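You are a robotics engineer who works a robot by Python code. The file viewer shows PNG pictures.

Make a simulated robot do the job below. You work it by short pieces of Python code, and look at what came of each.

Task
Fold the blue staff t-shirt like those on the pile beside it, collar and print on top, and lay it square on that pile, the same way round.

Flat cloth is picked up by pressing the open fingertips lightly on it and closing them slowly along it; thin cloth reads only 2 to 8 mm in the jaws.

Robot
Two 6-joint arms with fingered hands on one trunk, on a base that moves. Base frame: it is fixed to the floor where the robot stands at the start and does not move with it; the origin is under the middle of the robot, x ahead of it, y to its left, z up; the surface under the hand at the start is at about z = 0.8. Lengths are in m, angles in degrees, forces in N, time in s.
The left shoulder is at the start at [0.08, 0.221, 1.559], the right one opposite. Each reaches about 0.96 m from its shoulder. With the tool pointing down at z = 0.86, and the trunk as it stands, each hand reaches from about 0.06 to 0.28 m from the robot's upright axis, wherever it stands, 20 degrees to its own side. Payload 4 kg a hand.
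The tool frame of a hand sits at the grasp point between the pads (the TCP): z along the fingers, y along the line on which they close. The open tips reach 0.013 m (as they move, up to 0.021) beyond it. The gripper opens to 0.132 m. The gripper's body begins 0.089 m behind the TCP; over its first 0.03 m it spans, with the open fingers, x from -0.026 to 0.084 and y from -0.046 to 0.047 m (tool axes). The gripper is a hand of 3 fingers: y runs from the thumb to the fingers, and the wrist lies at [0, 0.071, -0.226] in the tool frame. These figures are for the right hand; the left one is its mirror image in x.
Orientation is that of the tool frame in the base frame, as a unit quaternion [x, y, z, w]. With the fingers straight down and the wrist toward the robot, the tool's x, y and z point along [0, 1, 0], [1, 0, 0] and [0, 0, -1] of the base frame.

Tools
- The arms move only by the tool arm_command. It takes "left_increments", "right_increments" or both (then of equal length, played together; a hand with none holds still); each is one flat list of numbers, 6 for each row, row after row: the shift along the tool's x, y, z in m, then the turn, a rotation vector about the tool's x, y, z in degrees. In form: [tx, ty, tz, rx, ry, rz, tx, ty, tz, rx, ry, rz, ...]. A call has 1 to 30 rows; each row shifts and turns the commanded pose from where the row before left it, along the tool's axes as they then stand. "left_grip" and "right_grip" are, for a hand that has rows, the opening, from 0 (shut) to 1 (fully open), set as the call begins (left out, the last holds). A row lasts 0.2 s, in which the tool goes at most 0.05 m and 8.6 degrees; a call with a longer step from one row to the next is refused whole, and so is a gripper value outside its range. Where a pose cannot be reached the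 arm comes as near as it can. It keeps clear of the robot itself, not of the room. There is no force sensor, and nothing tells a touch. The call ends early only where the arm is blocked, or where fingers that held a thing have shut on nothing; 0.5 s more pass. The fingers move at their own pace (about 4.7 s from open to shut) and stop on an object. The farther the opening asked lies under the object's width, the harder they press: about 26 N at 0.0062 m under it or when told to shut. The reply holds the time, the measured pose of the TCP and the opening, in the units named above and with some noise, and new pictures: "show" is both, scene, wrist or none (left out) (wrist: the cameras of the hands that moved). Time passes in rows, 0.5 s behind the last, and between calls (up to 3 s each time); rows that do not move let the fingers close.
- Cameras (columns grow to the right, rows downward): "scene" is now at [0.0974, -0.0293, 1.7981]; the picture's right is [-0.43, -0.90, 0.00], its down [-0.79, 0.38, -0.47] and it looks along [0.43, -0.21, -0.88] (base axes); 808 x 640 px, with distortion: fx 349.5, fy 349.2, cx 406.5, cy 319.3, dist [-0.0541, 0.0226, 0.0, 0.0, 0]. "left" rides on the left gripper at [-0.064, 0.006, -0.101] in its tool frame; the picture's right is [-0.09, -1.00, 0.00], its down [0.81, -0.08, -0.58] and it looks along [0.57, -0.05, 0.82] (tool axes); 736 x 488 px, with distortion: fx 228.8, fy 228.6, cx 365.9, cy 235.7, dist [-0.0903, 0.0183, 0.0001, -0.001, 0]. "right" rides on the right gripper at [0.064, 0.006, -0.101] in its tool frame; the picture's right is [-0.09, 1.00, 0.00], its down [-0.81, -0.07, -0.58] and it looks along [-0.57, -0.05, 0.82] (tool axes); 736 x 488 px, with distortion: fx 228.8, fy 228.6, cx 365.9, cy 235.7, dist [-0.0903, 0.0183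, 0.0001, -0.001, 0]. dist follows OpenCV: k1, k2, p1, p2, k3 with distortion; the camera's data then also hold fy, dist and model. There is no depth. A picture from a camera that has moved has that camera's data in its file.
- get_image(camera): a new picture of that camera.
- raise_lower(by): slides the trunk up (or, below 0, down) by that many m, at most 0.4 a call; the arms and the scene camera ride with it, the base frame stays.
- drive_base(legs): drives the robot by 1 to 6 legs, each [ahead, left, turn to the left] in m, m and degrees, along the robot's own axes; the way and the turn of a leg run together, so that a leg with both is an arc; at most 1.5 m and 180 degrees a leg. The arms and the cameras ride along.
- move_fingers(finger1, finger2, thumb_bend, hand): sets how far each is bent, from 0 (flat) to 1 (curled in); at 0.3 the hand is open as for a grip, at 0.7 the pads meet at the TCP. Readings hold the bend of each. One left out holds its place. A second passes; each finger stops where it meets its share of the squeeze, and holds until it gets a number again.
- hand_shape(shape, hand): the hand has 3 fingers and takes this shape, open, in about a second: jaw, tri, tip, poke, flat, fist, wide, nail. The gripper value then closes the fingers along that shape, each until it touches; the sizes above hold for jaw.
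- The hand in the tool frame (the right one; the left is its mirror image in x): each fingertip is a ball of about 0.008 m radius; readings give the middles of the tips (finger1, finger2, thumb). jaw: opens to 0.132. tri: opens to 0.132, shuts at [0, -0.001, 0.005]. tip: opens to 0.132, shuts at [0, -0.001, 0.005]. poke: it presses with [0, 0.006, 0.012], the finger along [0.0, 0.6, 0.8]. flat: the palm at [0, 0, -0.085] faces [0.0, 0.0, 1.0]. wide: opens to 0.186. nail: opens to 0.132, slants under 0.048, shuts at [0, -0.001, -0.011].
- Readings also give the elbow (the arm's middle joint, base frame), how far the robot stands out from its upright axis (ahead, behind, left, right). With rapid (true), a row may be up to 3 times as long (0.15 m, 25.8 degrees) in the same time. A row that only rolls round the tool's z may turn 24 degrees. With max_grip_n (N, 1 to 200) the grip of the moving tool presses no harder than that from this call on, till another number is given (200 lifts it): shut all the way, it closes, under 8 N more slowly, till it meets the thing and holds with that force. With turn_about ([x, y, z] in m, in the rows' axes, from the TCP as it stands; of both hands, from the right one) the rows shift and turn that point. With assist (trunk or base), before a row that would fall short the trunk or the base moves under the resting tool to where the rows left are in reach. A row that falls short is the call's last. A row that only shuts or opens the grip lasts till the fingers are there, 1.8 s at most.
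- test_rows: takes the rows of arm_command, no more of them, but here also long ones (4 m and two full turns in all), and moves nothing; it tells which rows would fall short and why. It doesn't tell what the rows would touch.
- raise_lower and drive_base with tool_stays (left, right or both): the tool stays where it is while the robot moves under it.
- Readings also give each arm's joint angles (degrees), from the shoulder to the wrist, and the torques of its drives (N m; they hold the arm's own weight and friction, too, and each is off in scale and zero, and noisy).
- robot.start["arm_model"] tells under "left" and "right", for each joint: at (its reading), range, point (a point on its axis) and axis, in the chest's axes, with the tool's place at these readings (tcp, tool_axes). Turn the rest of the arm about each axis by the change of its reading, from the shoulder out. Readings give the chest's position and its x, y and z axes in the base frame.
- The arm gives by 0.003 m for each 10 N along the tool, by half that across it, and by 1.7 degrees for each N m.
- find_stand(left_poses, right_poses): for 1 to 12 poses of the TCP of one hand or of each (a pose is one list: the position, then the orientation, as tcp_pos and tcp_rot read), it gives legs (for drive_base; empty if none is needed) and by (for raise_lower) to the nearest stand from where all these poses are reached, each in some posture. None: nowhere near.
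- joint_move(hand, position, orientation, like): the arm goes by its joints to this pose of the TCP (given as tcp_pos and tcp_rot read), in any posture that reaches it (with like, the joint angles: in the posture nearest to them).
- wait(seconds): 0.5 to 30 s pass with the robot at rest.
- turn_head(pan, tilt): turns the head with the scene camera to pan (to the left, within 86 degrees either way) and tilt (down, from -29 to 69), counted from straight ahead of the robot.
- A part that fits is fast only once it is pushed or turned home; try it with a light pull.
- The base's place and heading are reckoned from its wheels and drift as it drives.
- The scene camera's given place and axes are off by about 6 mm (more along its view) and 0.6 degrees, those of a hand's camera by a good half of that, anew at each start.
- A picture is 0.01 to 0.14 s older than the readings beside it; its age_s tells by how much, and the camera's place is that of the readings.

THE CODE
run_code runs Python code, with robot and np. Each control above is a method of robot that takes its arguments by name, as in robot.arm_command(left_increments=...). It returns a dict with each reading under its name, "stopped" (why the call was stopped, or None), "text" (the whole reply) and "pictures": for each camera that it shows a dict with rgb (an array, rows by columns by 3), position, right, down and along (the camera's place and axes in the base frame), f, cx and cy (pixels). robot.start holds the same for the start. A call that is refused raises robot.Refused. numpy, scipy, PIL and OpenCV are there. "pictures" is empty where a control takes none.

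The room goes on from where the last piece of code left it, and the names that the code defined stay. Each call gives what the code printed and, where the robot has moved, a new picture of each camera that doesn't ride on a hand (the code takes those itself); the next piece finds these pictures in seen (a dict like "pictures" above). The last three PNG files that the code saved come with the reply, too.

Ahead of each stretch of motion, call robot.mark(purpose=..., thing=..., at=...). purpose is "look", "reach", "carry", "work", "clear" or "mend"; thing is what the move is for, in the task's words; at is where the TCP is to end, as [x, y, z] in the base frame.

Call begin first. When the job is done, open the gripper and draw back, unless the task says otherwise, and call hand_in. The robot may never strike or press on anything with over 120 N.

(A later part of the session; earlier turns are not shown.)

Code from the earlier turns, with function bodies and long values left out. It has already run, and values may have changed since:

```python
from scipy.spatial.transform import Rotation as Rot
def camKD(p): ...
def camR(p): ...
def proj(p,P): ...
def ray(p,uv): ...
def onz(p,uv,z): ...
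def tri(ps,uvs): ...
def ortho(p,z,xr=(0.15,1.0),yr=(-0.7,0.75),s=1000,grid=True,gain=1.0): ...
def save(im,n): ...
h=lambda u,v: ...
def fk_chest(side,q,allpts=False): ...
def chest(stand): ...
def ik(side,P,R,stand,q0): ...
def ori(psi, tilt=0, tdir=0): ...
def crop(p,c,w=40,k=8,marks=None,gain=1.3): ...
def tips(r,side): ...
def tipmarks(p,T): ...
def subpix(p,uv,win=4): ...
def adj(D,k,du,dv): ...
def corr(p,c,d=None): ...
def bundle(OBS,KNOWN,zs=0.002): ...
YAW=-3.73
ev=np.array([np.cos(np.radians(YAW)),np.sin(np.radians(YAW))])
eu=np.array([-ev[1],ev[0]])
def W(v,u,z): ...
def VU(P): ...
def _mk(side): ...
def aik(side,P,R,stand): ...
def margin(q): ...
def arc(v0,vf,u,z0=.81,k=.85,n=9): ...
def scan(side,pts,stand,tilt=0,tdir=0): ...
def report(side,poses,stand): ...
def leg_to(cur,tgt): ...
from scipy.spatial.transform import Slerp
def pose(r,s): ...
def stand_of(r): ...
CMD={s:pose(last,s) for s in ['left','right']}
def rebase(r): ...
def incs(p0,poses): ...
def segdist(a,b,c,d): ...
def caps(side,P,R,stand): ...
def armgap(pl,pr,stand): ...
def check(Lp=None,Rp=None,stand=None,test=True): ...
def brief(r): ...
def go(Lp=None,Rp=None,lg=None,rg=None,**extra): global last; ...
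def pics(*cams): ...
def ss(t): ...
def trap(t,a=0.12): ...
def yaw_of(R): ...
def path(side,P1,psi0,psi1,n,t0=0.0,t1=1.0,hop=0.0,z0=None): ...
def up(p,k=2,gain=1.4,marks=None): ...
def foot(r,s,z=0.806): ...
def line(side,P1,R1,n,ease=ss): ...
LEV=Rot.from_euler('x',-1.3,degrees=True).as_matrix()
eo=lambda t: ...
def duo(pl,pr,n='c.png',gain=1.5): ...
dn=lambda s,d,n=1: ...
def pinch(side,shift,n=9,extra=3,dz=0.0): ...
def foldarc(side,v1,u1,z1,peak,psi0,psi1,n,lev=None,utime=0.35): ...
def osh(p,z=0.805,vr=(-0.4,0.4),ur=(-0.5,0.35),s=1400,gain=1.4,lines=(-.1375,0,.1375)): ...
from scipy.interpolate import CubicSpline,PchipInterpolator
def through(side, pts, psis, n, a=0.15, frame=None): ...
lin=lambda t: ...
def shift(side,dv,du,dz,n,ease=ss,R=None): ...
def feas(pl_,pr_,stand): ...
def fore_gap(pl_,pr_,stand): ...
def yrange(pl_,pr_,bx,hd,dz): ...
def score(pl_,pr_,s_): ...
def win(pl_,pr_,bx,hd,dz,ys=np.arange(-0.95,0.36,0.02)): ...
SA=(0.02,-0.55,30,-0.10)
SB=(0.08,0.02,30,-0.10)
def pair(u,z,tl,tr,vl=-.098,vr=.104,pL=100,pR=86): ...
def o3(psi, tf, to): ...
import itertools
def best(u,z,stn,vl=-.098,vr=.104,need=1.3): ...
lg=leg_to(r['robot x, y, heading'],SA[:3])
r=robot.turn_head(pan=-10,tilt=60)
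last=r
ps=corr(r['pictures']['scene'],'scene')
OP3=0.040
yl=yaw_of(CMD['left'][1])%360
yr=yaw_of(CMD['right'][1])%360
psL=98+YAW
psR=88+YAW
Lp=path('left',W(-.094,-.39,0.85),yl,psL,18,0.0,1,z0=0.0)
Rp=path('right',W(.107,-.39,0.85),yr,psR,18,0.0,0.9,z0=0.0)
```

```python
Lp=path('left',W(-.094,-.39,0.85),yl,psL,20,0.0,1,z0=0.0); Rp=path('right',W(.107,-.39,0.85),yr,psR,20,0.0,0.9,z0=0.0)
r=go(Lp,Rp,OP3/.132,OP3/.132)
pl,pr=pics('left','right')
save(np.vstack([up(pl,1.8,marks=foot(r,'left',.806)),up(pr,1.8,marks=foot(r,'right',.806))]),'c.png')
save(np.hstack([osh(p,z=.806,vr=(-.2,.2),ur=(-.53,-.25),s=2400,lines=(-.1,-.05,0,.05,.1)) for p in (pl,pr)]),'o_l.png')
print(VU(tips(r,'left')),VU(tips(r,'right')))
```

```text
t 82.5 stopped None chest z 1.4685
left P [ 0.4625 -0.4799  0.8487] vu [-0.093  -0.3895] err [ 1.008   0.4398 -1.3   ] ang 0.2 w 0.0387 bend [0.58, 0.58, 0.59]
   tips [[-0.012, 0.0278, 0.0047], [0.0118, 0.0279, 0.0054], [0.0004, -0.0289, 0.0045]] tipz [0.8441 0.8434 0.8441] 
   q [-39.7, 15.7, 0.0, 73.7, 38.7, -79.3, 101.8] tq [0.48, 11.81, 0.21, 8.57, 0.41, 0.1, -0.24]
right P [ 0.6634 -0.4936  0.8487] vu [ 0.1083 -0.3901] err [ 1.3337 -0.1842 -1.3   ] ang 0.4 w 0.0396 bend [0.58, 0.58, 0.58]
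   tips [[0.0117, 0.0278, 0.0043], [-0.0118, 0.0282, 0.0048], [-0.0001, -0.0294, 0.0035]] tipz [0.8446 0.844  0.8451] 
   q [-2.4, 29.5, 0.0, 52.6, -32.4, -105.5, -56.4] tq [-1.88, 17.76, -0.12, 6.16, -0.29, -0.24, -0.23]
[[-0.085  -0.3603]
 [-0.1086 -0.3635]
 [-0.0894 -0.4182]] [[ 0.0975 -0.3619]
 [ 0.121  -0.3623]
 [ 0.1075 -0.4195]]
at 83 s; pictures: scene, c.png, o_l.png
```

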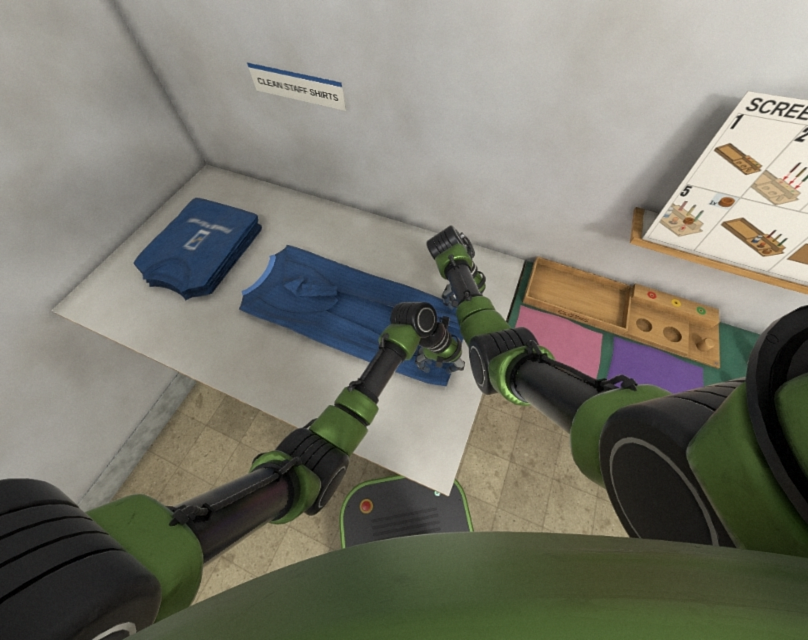

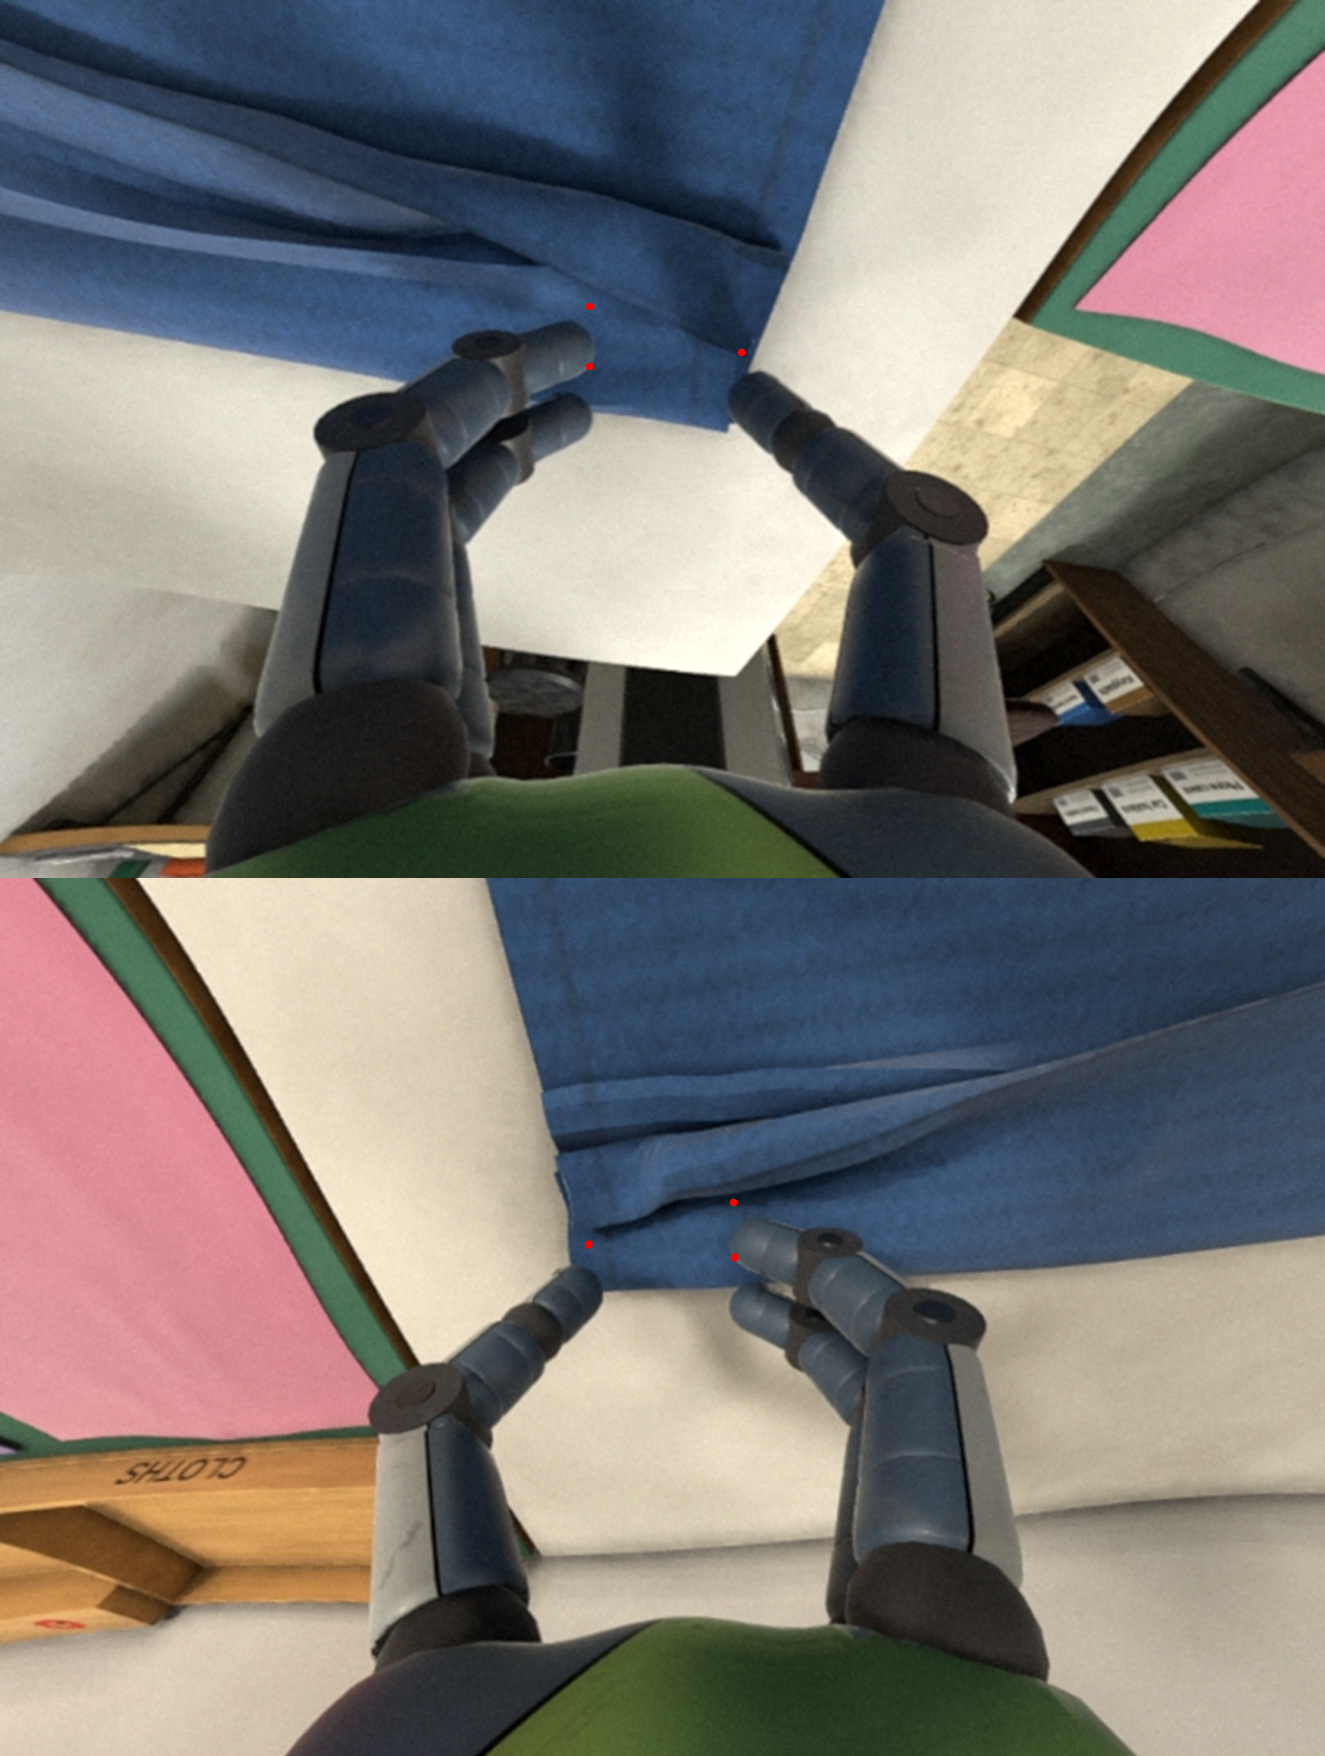

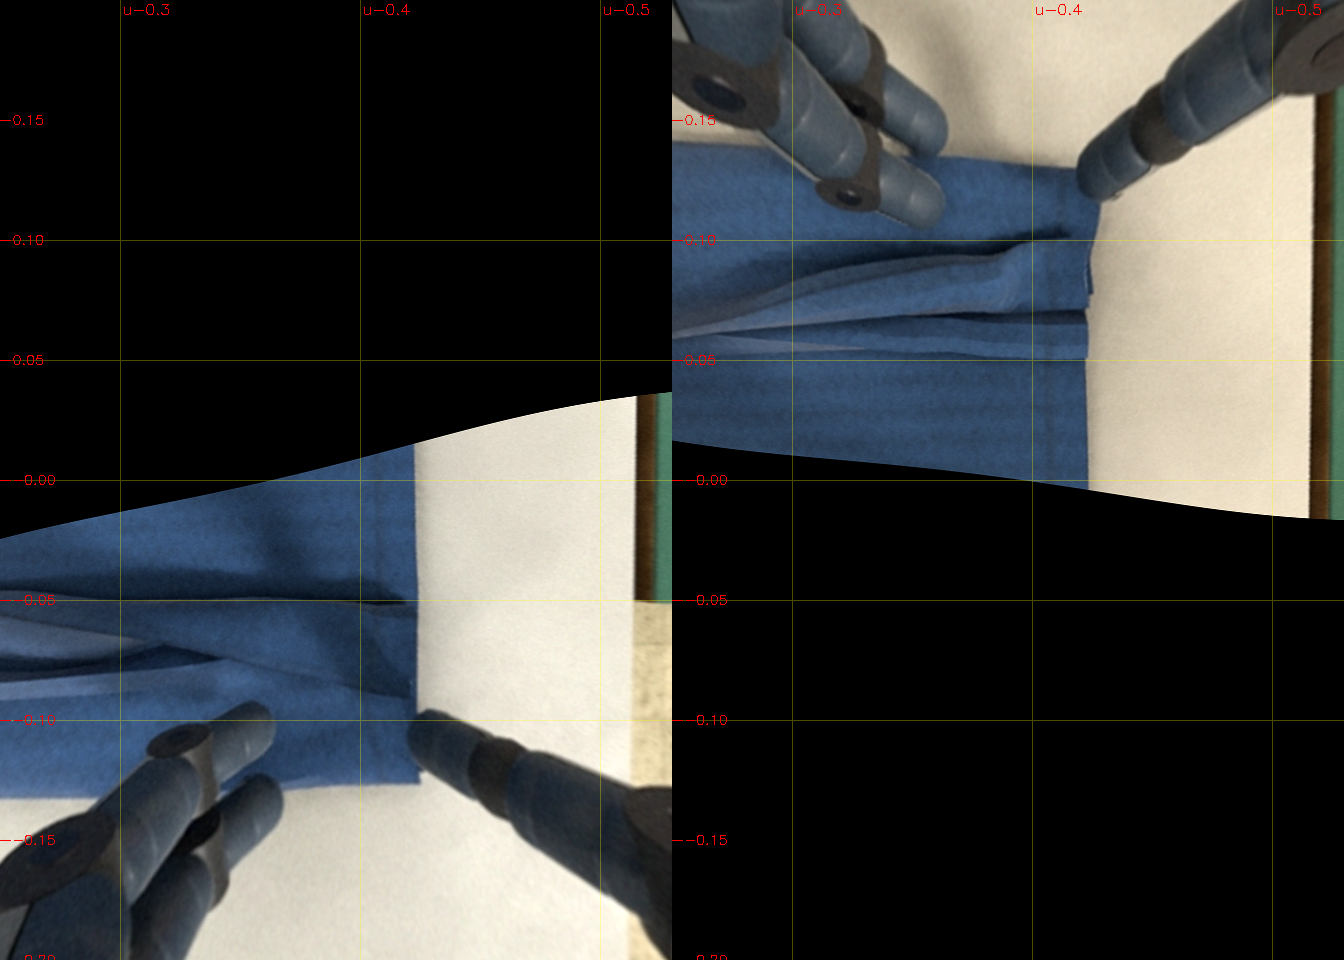

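```python
Lp=line('left',W(-.106,-.3935,0.8162),ori(psL)@LEV,4,eo); Rp=line('right',W(.108,-.3945,0.8162),ori(psR)@LEV,4,eo)
r=go(Lp,Rp)
ok=all(pose(r,s)[0][2]-CMD[s][0][2]>0.0002 for s in CMD); print('touch',ok)
if ok:
    r=go(pinch('left',.019,n=7,extra=4),pinch('right',.019,n=7,extra=4),0,0)
pl,pr=pics('left','right'); duo(pl,pr)
```

```text
t 84.0 stopped None chest z 1.4686
left P [ 0.4512 -0.4823  0.8175] vu [-0.1041 -0.3926] err [1.9102 0.7517 1.3   ] ang 0.4 w 0.0396 bend [0.58, 0.58, 0.58]
   tips [[-0.012, 0.0278, 0.0047], [0.0118, 0.0279, 0.0054], [0.0, -0.0281, 0.0037]] tipz [0.8134 0.8126 0.8132] 
   q [-40.7, 14.8, 0.0, 69.8, 38.3, -74.8, 99.6] tq [-0.43, 8.39, 0.25, 4.95, 0.15, -0.54, 0.06]
right P [ 0.6647 -0.4973  0.8175] vu [ 0.1099 -0.3937] err [1.9286 0.6713 1.3   ] ang 0.1 w 0.04 bend [0.58, 0.58, 0.58]
   tips [[0.0117, 0.0278, 0.0043], [-0.0119, 0.0272, 0.0045], [-0.0001, -0.0294, 0.0035]] tipz [0.8139 0.8137 0.8133] 
   q [-1.6, 31.1, 0.0, 44.7, -31.1, -98.9, -53.2] tq [-1.67, 15.8, -0.26, 4.57, 0.07, -0.03, -0.1]
touch True
t 86.8 stopped None chest z 1.4684
left P [ 0.4493 -0.4631  0.8174] vu [-0.1073 -0.3736] err [1.4249 1.0045 1.2   ] ang 0.2 w 0.0042 bend [0.72, 0.71, 0.66]
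   tips [[-0.0116, 0.0028, 0.0059], [0.0118, 0.0053, 0.0045], [-0.0003, -0.0153, 0.0029]] tipz [0.8116 0.813  0.8142] 
   q [-38.4, 13.9, 0.0, 71.0, 38.5, -76.6, 98.1] tq [-0.64, 7.86, 0.25, 4.34, 0.23, 0.2, -0.19]
right P [ 0.6672 -0.4784  0.8174] vu [ 0.1111 -0.3747] err [2.5316 0.6663 1.2   ] ang 0.1 w 0.0031 bend [0.72, 0.72, 0.66]
   tips [[0.0117, 0.004, 0.0046], [-0.0119, 0.0028, 0.0057], [-0.0006, -0.0128, 0.0015]] tipz [0.8129 0.8118 0.8156] 
   q [-3.2, 34.3, 0.0, 39.1, -30.4, -97.6, -50.6] tq [-1.45, 14.49, 0.24, 5.12, -0.11, -0.3, -0.36]
at 87 s; pictures: scene, c.png
```

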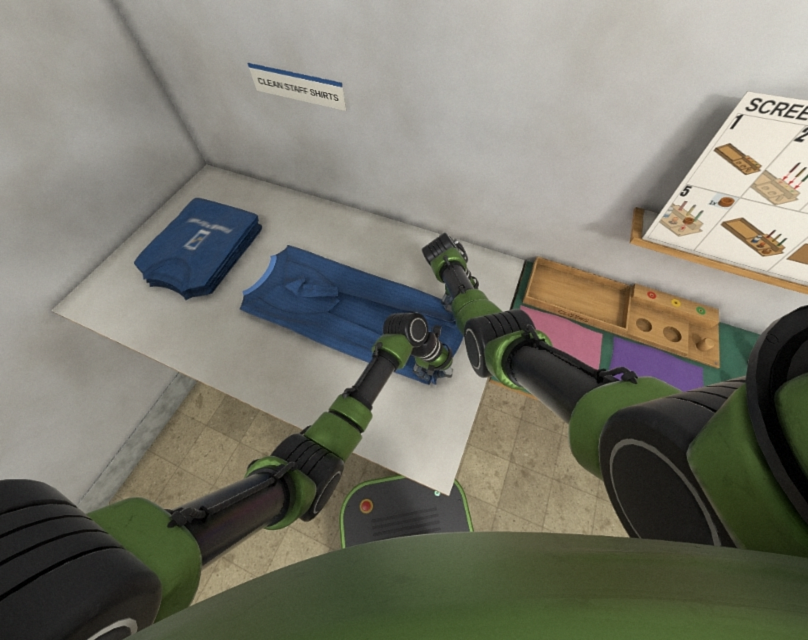

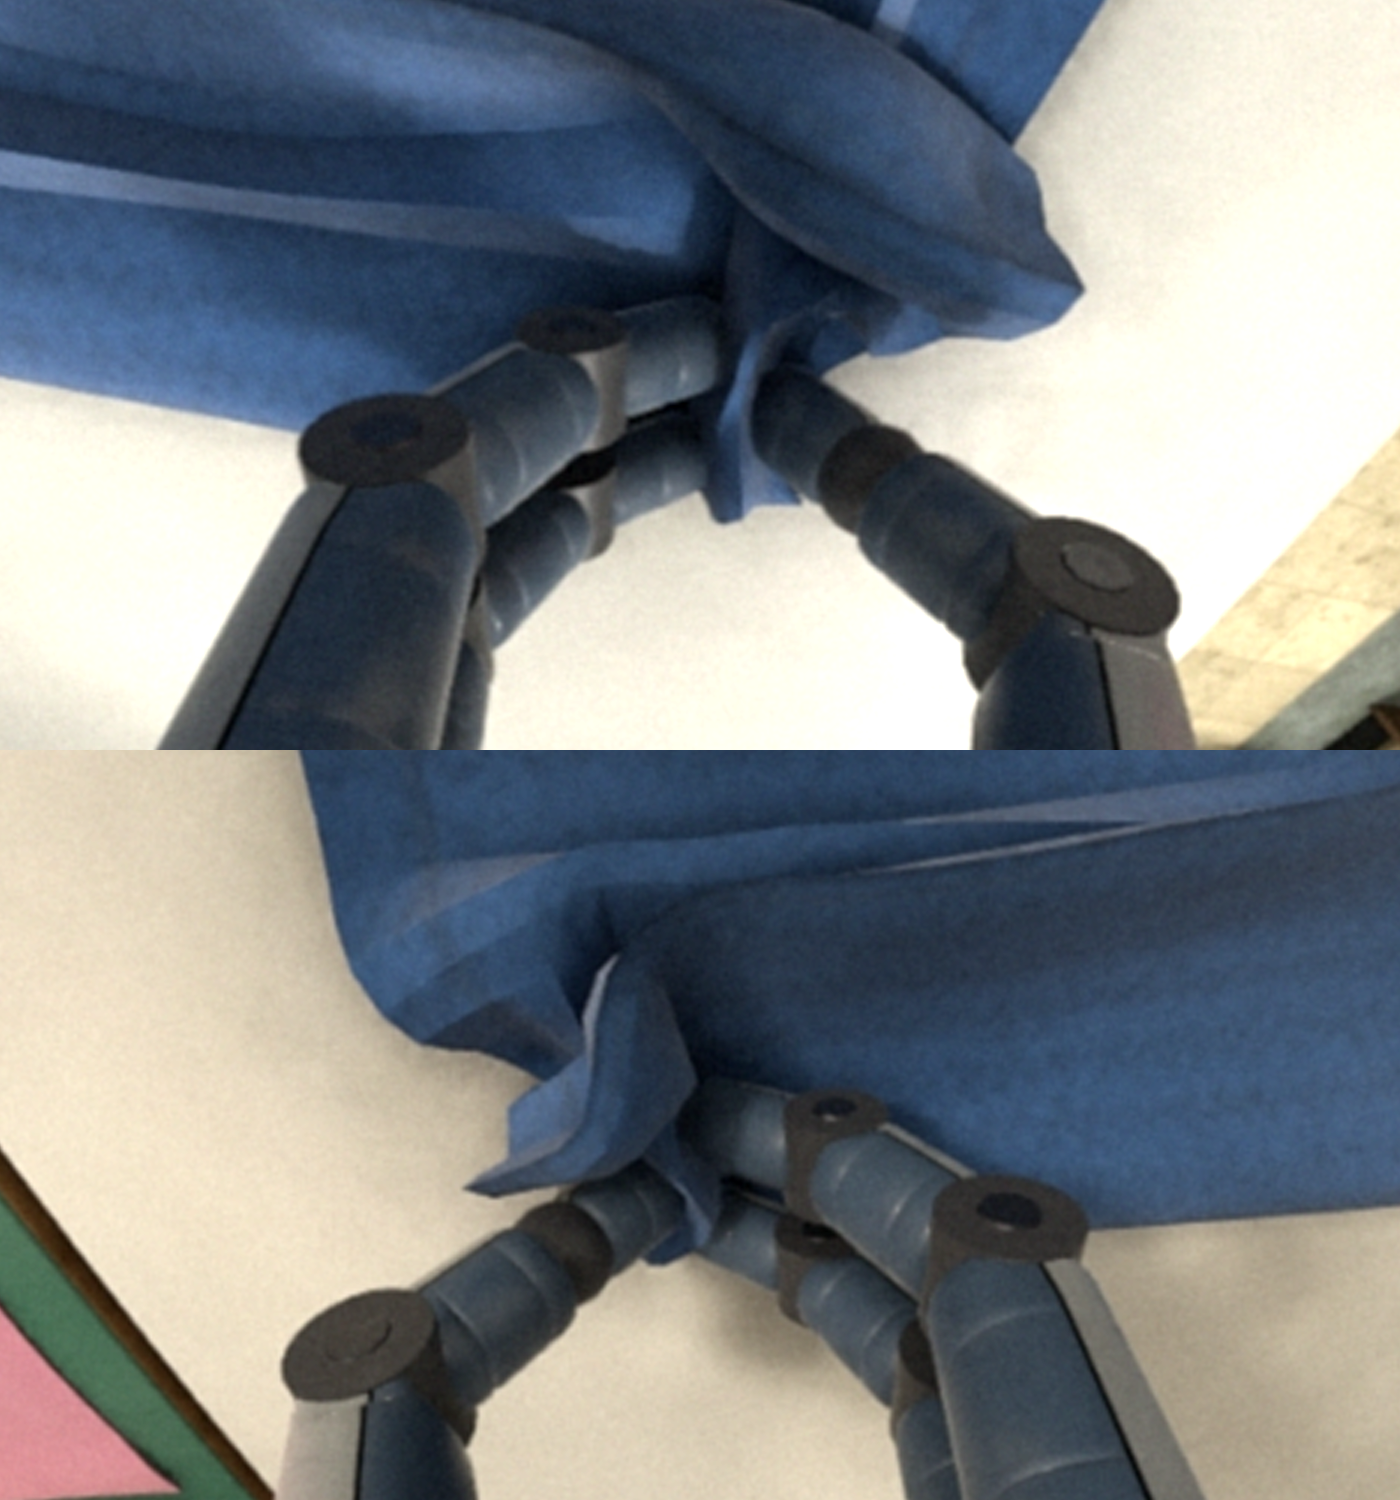

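```python
def glide(side,pts,R1,n,a=0.15,rt=(0,1)):
    P0,Ra=CMD[side]; Q=np.array([np.r_[VU(P0)[0],P0[2]]]+[list(p) for p in pts]); d=np.r_[0,np.cumsum(np.linalg.norm(np.diff(Q,axis=0),axis=1))]; f=PchipInterpolator(d/d[-1],Q)
    sl=Slerp([0,1],Rot.from_matrix([Ra,R1])); out=[]
    for i in range(1,n+1):
        s=float(trap(i/n,a)); out.append((W(*f(s)),sl(float(np.clip((s-rt[0])/(rt[1]-rt[0]),0,1))).as_matrix()))
    return out
print(VU(CMD['left'][0]),VU(CMD['right'][0]))
Lp=glide('left',[(-.108,-.35,.852),(-.106,-.205,.98)],o3(98,0,0),11,rt=(0.1,1)); Rp=glide('right',[(.110,-.35,.852),(.112,-.205,.98)],o3(90,45,6),11,rt=(0.1,1))
kw=check(Lp,Rp); print([round(float(score(a,b,stand_of(last))),1) for a,b in zip(Lp,Rp)])
```

```text
[[-0.1086 -0.3747]] [[ 0.1087 -0.3755]]
left 11 rows; max step 0.026 m 0.2 deg; marg 5(j5) jump 4 D 0.631 elbz 1.11 min|q6| 77
right 11 rows; max step 0.026 m 5.2 deg; marg 11(j5) jump 9 D 0.703 elbz 1.15 min|q6| 96
arm gap 0.041
every row is in reach
left fingertips at the last pose, as now bent (base frame): [[0.474, -0.291, 0.974], [0.45, -0.291, 0.974], [0.463, -0.31, 0.976]]
right fingertips at the last pose, as now bent (base frame): [[0.668, -0.303, 0.978], [0.692, -0.305, 0.978], [0.68, -0.317, 0.969]]
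[2.0, 2.7, 2.4, 2.2, 2.2, 2.3, 2.5, 2.4, 1.8, 1.2, 1.1]
at 87 s; pictures: scene
```

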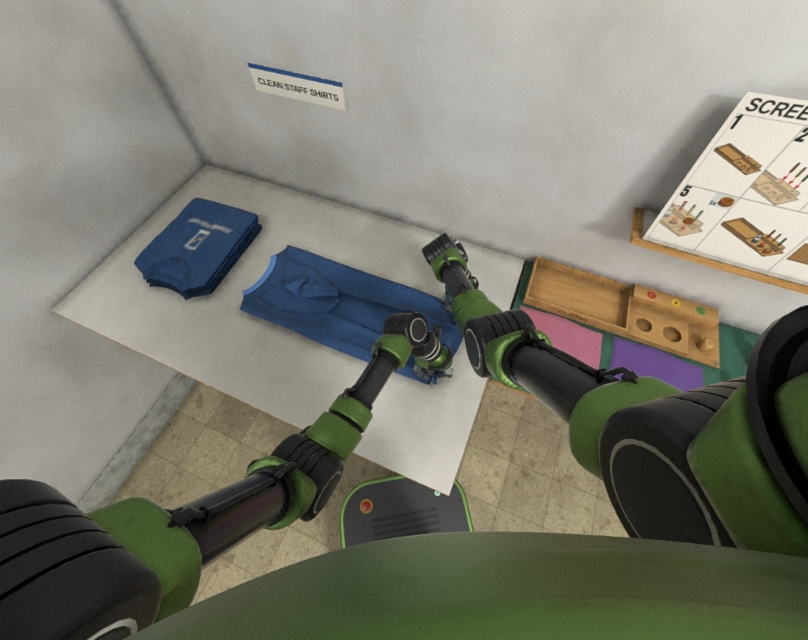

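```python
robot.mark(purpose='work',thing='fold the hem of the blue t-shirt up to the shoulders',at=list(W(-.10,.215,.83)))
r=go(Lp,Rp)
pl,pr,ps=pics('left','right','scene'); save(np.vstack([up(pl,1.5),up(pr,1.5)]),'c.png')
save(up(ps,3,1.2)[450:1350,500:1700],'s.png')
```

```text
t 89.8 stopped None chest z 1.4684
left P [ 0.4619 -0.2945  0.9786] vu [-0.1057 -0.2045] err [ 0.3474  0.451  -1.4   ] ang 0.3 w 0.0042 bend [0.72, 0.71, 0.66]
   tips [[-0.0116, 0.0028, 0.0059], [0.0121, 0.0043, 0.0051], [-0.0003, -0.0153, 0.0029]] tipz [0.9728 0.9735 0.9756] 
   q [-17.4, 16.6, 0.0, 94.3, 42.5, -109.7, 98.7] tq [-0.13, 12.63, 0.1, 7.99, 0.2, 0.11, -0.18]
right P [ 0.6796 -0.3092  0.9804] vu [ 0.1125 -0.205 ] err [ 0.5092 -0.067   0.4   ] ang 0.2 w 0.0026 bend [0.72, 0.72, 0.66]
   tips [[0.012, 0.0017, 0.0036], [-0.0119, 0.0028, 0.0057], [0.0001, -0.0112, 0.0006]] tipz [0.978  0.9795 0.972 ] 
   q [-4.2, 25.3, 0.0, 78.5, 0.8, -96.3, -51.8] tq [-1.89, 16.47, 0.44, 7.74, 0.38, 0.5, -0.04]
at 90 s; pictures: scene, c.png, s.png
```

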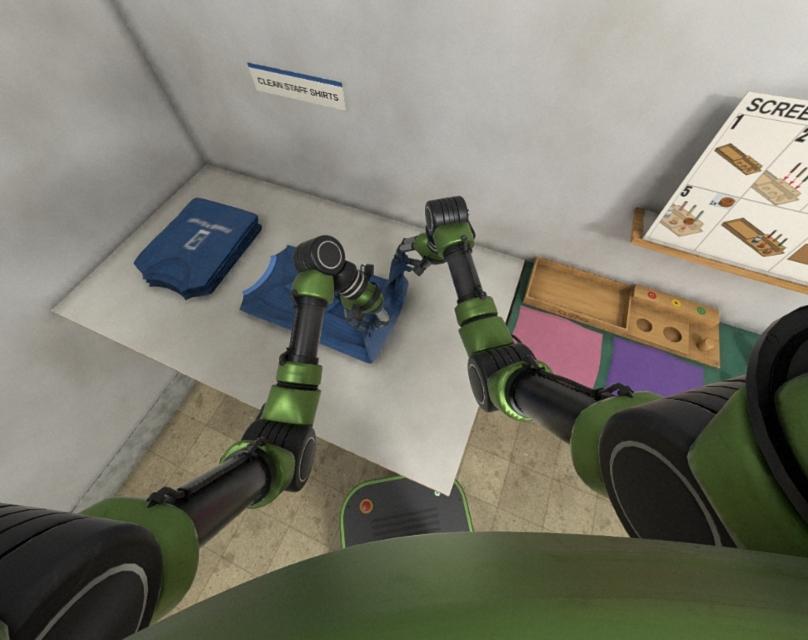

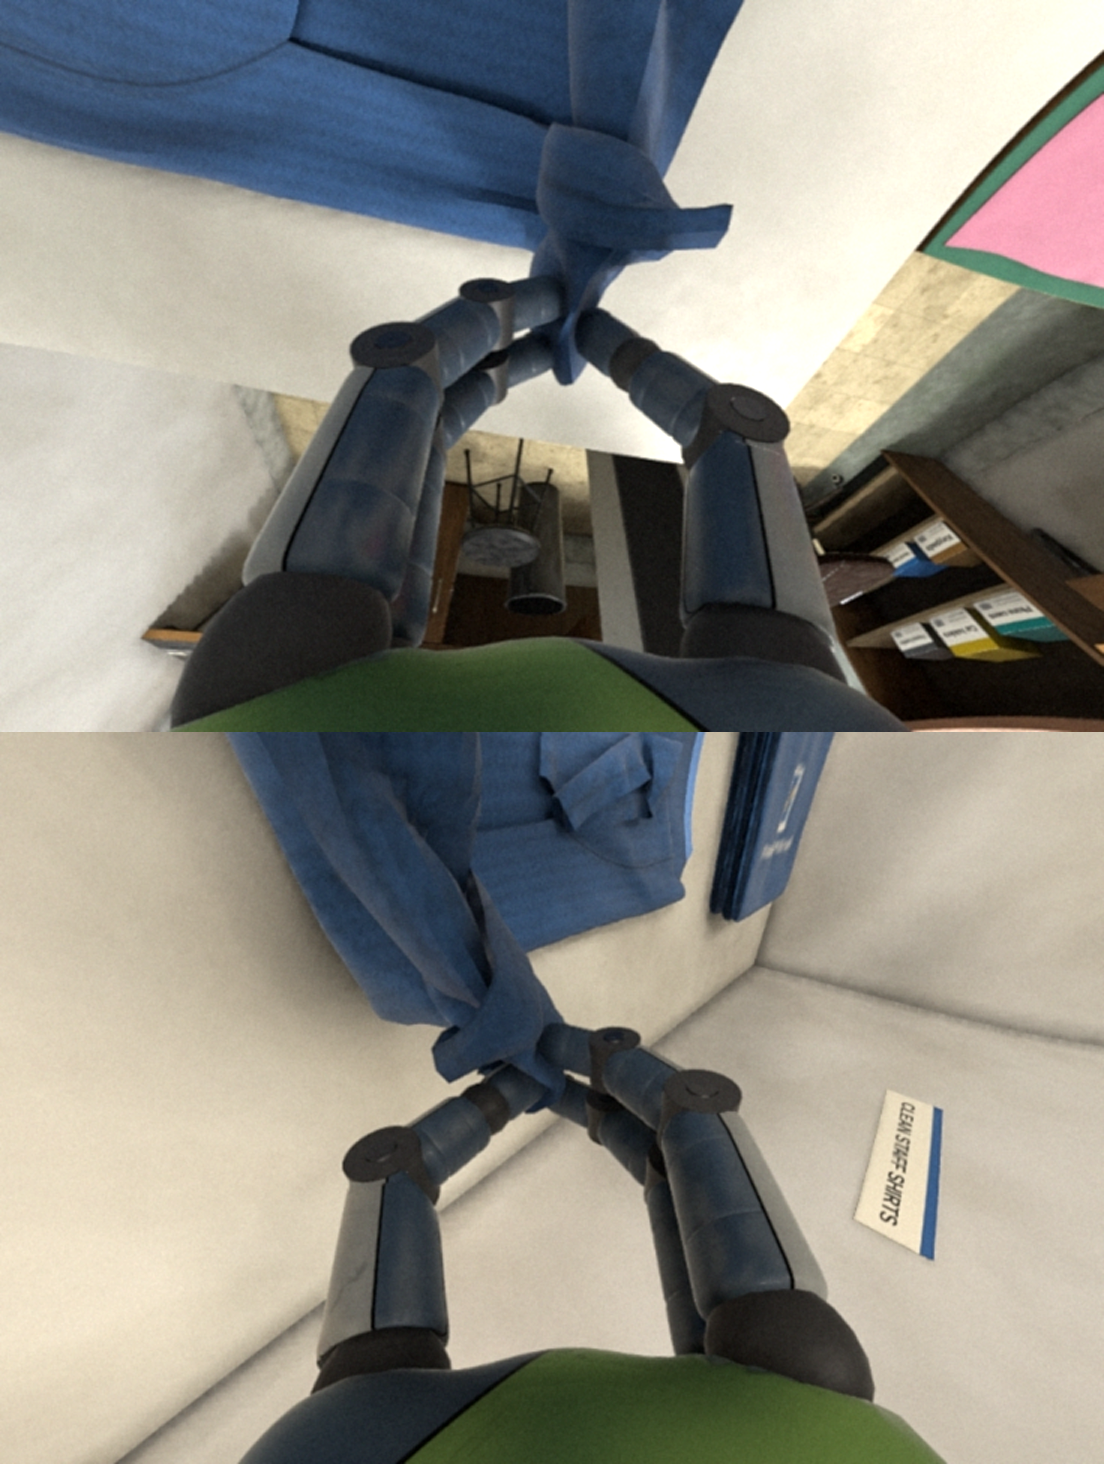

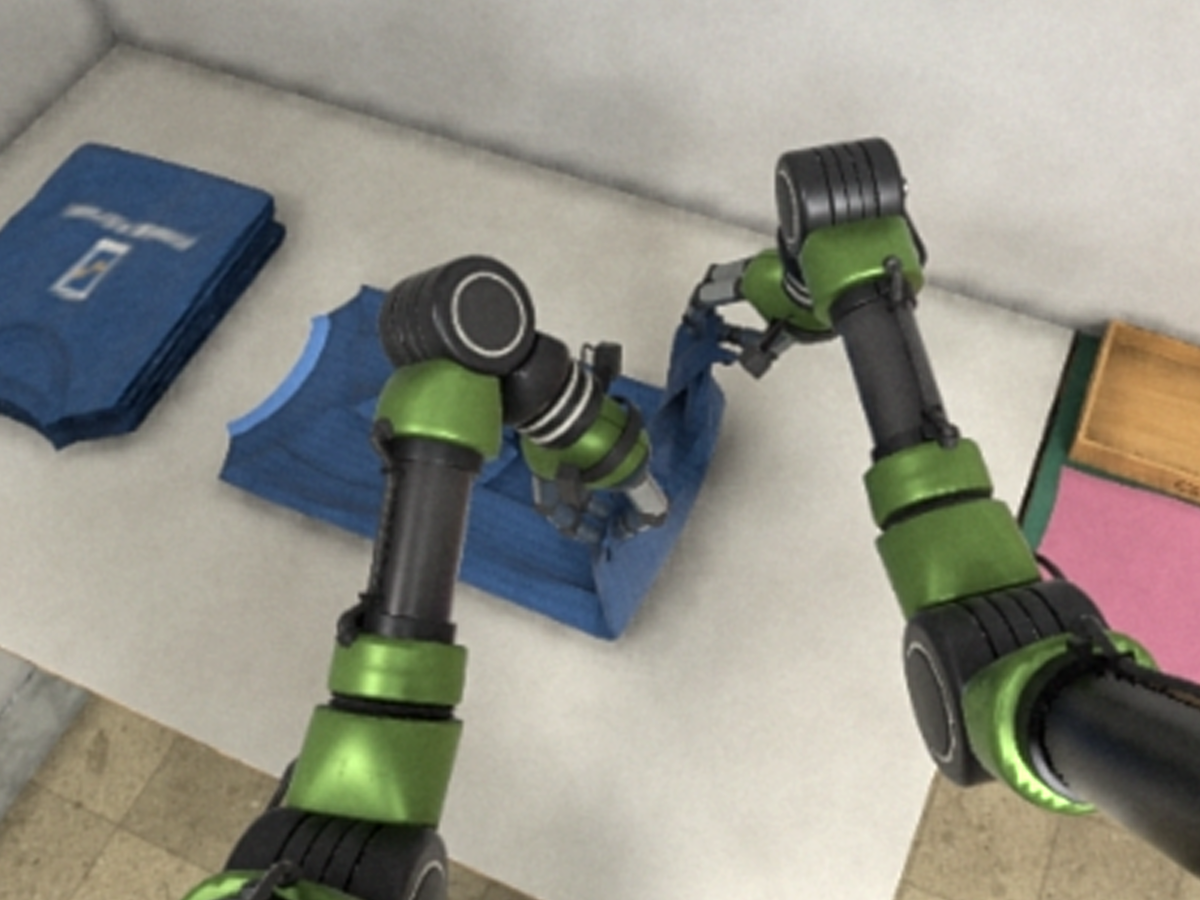

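```python
S1=stand_of(last); d=0.255*eu+0.004*ev
k2=[(CMD[s][0]+np.r_[d,0],CMD[s][1]) for s in ['left','right']]
a=np.array(S1[:2])+d
for tgt in [(0.08,0.0),(0.08,-0.03),(0.09,-0.04)]:
    print(tgt,[round(float(score(*k2,tuple(a+(np.array(tgt)-a)*t)+(S1[2],S1[3]))),1) for t in np.linspace(0,1,7)],
      'col',[round(float(score((W(-.10,u,.82),o3(98,0,0)),(W(.125,u,.82),o3(88,0,0)),tgt+(S1[2],S1[3]))),1) for u in (.20,.225,.24)])
lg=leg_to(S1[:3],(a[0],a[1],S1[2])); print(lg)
r=robot.drive_base(legs=[lg]); last=r; rebase(r); brief(r); print(stand_of(r))
ps=corr(r['pictures']['scene'],'scene'); save(osh(ps,z=0.806,vr=(-.4,.4),ur=(-.55,.45)),'o_s.png')
```

```text
(0.08, 0.0) [1.1, 1.7, 2.3, 2.6, 2.3, 2.1, 1.6] col [1.1, -9.0, -9.0]
(0.08, -0.03) [1.1, 1.6, 2.2, 2.6, 2.4, 2.2, 2.0] col [-9.0, -9.0, -9.0]
(0.09, -0.04) [1.1, 1.5, 2.1, 2.6, 2.4, 2.2, 2.0] col [-9.0, -9.0, -9.0]
[0.13788565178638945, 0.21454264618355612, 0.0]
t 92.4 stopped None chest z 1.4685
left P [ 0.4839 -0.0337  0.9783] vu [-0.1007  0.0572] err [0. 0. 0.] ang 0.0 w 0.0042 bend [0.72, 0.71, 0.66]
   tips [[-0.0116, 0.0028, 0.0059], [0.0121, 0.0043, 0.0051], [-0.0003, -0.0153, 0.0029]] tipz [0.9724 0.9732 0.9754] 
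   q [-17.5, 16.6, 0.0, 94.4, 42.5, -109.8, 99.1] tq [-0.96, 11.7, 0.47, 8.17, 0.3, 0.35, -0.09]
right P [ 0.701  -0.0495  0.9795] vu [0.117  0.0555] err [0. 0. 0.] ang 0.0 w 0.0026 bend [0.72, 0.72, 0.66]
   tips [[0.012, 0.0017, 0.0036], [-0.0119, 0.0028, 0.0057], [0.0001, -0.0112, 0.0006]] tipz [0.977  0.9786 0.9712] 
   q [-4.1, 25.0, 0.0, 79.0, 0.8, -96.4, -51.9] tq [-0.19, 14.94, 0.46, 8.0, 0.46, 0.18, -0.29]
(0.0407, -0.2938, 28.0, np.float64(-0.09010000000000007))
at 93 s; pictures: scene, o_s.png
```

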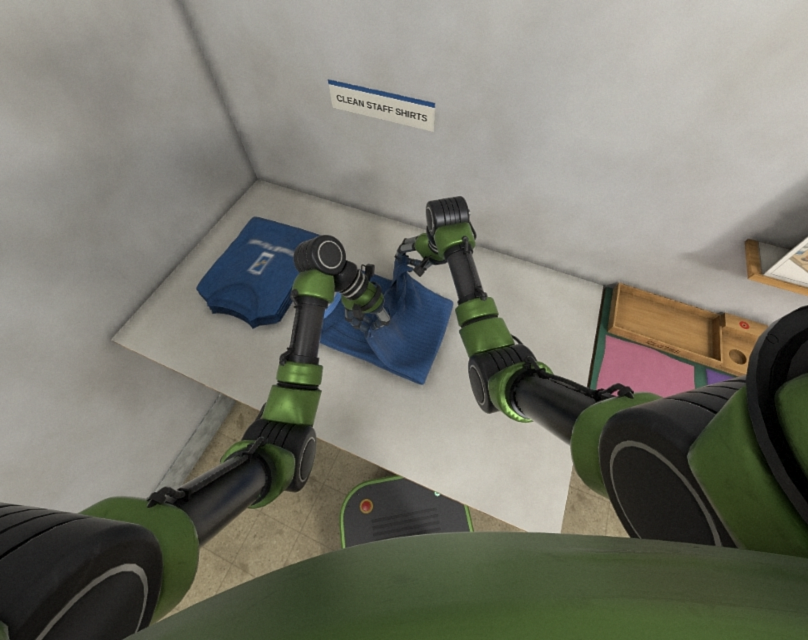

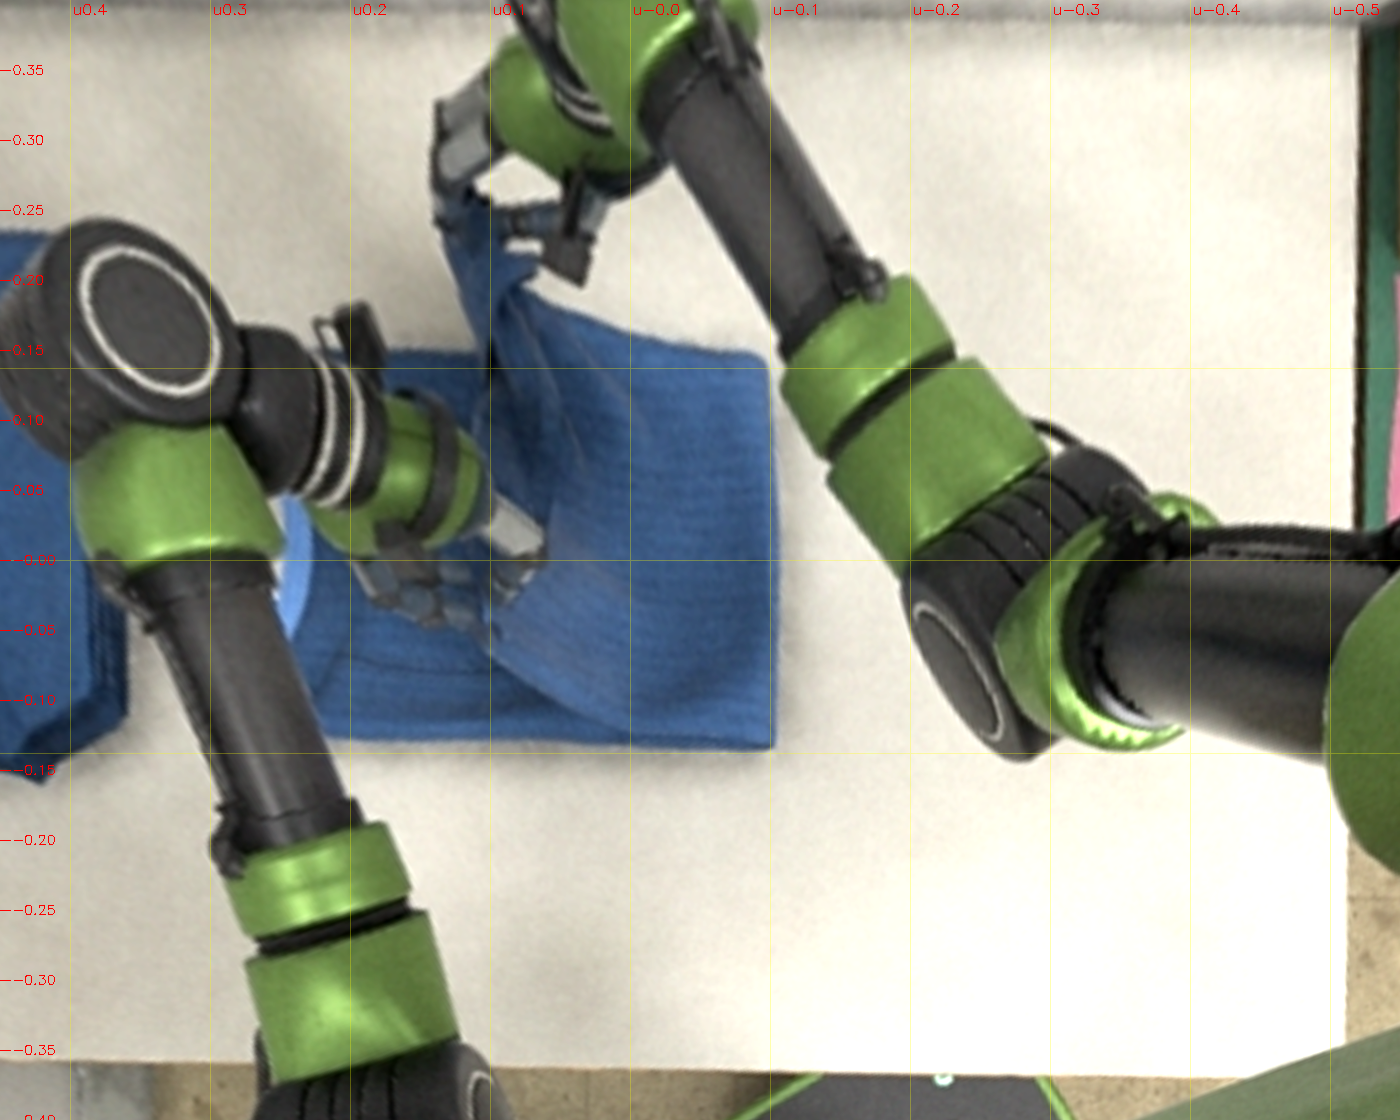

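```python
S1=stand_of(last); k2=[CMD['left'],CMD['right']]; res=[]
for bx in [0.07,0.085,0.10]:
  for by in np.arange(-0.04,0.09,0.02):
    for hd in [28,33,38]:
        s_=(bx,by,hd,S1[3]); a=score(*k2,s_); b=min(score((W(-.10,u,.818),o3(98,0,0)),(W(.125,u,.818),o3(88,0,0)),s_) for u in (.19,.235))
        res.append((round(float(min(a,b)),2),round(float(a),1),round(float(b),1),bx,round(float(by),2),hd))
for x in sorted(res,reverse=True)[:14]: print(x)
```

```text
(1.59, 1.7, 1.6, 0.1, -0.04, 38)
(1.42, 1.4, 1.7, 0.085, -0.02, 38)
(1.38, 1.4, 1.8, 0.1, -0.02, 38)
(1.3, 1.3, 2.0, 0.1, 0.0, 33)
(1.21, 1.2, 1.4, 0.1, 0.02, 28)
(1.08, 1.4, 1.1, 0.085, 0.0, 33)
(1.04, 1.8, 1.0, 0.1, -0.02, 33)
(0.83, 0.8, 1.7, 0.07, 0.0, 38)
(0.8, 0.8, 1.0, 0.07, 0.02, 33)
(0.75, 0.8, 2.1, 0.085, 0.0, 38)
(0.71, 1.5, 0.7, 0.07, -0.02, 38)
(0.71, 0.7, 2.0, 0.085, 0.02, 33)
(0.68, 0.7, 1.8, 0.1, 0.0, 38)
(0.67, 1.8, 0.7, 0.085, -0.04, 38)
at 93 s; pictures: none, as the robot has not moved
```

```python
SB=(0.085,-0.02,38)
print([round(float(score(*k2,tuple(np.array(S1[:3])+(np.array(SB)-np.array(S1[:3]))*t)+(S1[3],))),1) for t in np.linspace(0,1,8)])
lg=leg_to(S1[:3],SB); print(lg)
r=robot.drive_base(legs=[lg],tool_stays='both'); last=r; brief(r); print(stand_of(r)); rebase(r)
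pl,pr=pics('left','right'); ps=corr(r['pictures']['scene'],'scene')
save(osh(ps,z=0.806,vr=(-.4,.4),ur=(-.3,.7)),'o_s.png'); save(np.vstack([up(pl,1.5),up(pr,1.5)]),'c.png')
save(np.hstack([osh(p,z=.806,vr=(-.2,.2),ur=(-.15,.4),s=1400) for p in (pl,pr)]),'o_l.png')
```

```text
[1.0, 1.5, 2.0, 2.5, 2.3, 2.1, 1.9, 1.4]
[0.18651191206322476, 0.205761553467339, 10.0]
t 100.3 stopped None chest z 1.4684
left P [ 0.486  -0.0338  0.9792] vu [-0.0986  0.0572] err [ 2.1 -0.1  0.9] ang 0.3 w 0.0042 bend [0.72, 0.71, 0.66]
   tips [[-0.0116, 0.0028, 0.0059], [0.0121, 0.0043, 0.0051], [-0.0003, -0.0153, 0.0029]] tipz [0.9733 0.974  0.9763] 
   q [-58.5, 19.5, 0.0, 89.9, 35.6, -89.6, 121.1] tq [0.02, 13.6, 0.29, 7.51, 0.36, 0.5, -0.13]
right P [ 0.7024 -0.0503  0.9797] vu [0.1184 0.0548] err [ 1.4 -0.8  0.2] ang 0.4 w 0.0026 bend [0.72, 0.72, 0.66]
   tips [[0.012, 0.0017, 0.0036], [-0.0119, 0.0028, 0.0057], [0.0001, -0.0112, 0.0006]] tipz [0.9773 0.9787 0.9714] 
   q [40.9, 2.7, 0.0, 109.5, 5.1, -106.7, -85.5] tq [-1.57, 8.92, 0.13, 6.34, 0.48, 0.08, -0.23]
(0.0834, -0.0106, 37.8, np.float64(-0.09020000000000006))
at 100 s; pictures: scene, o_s.png, c.png, o_l.png
```

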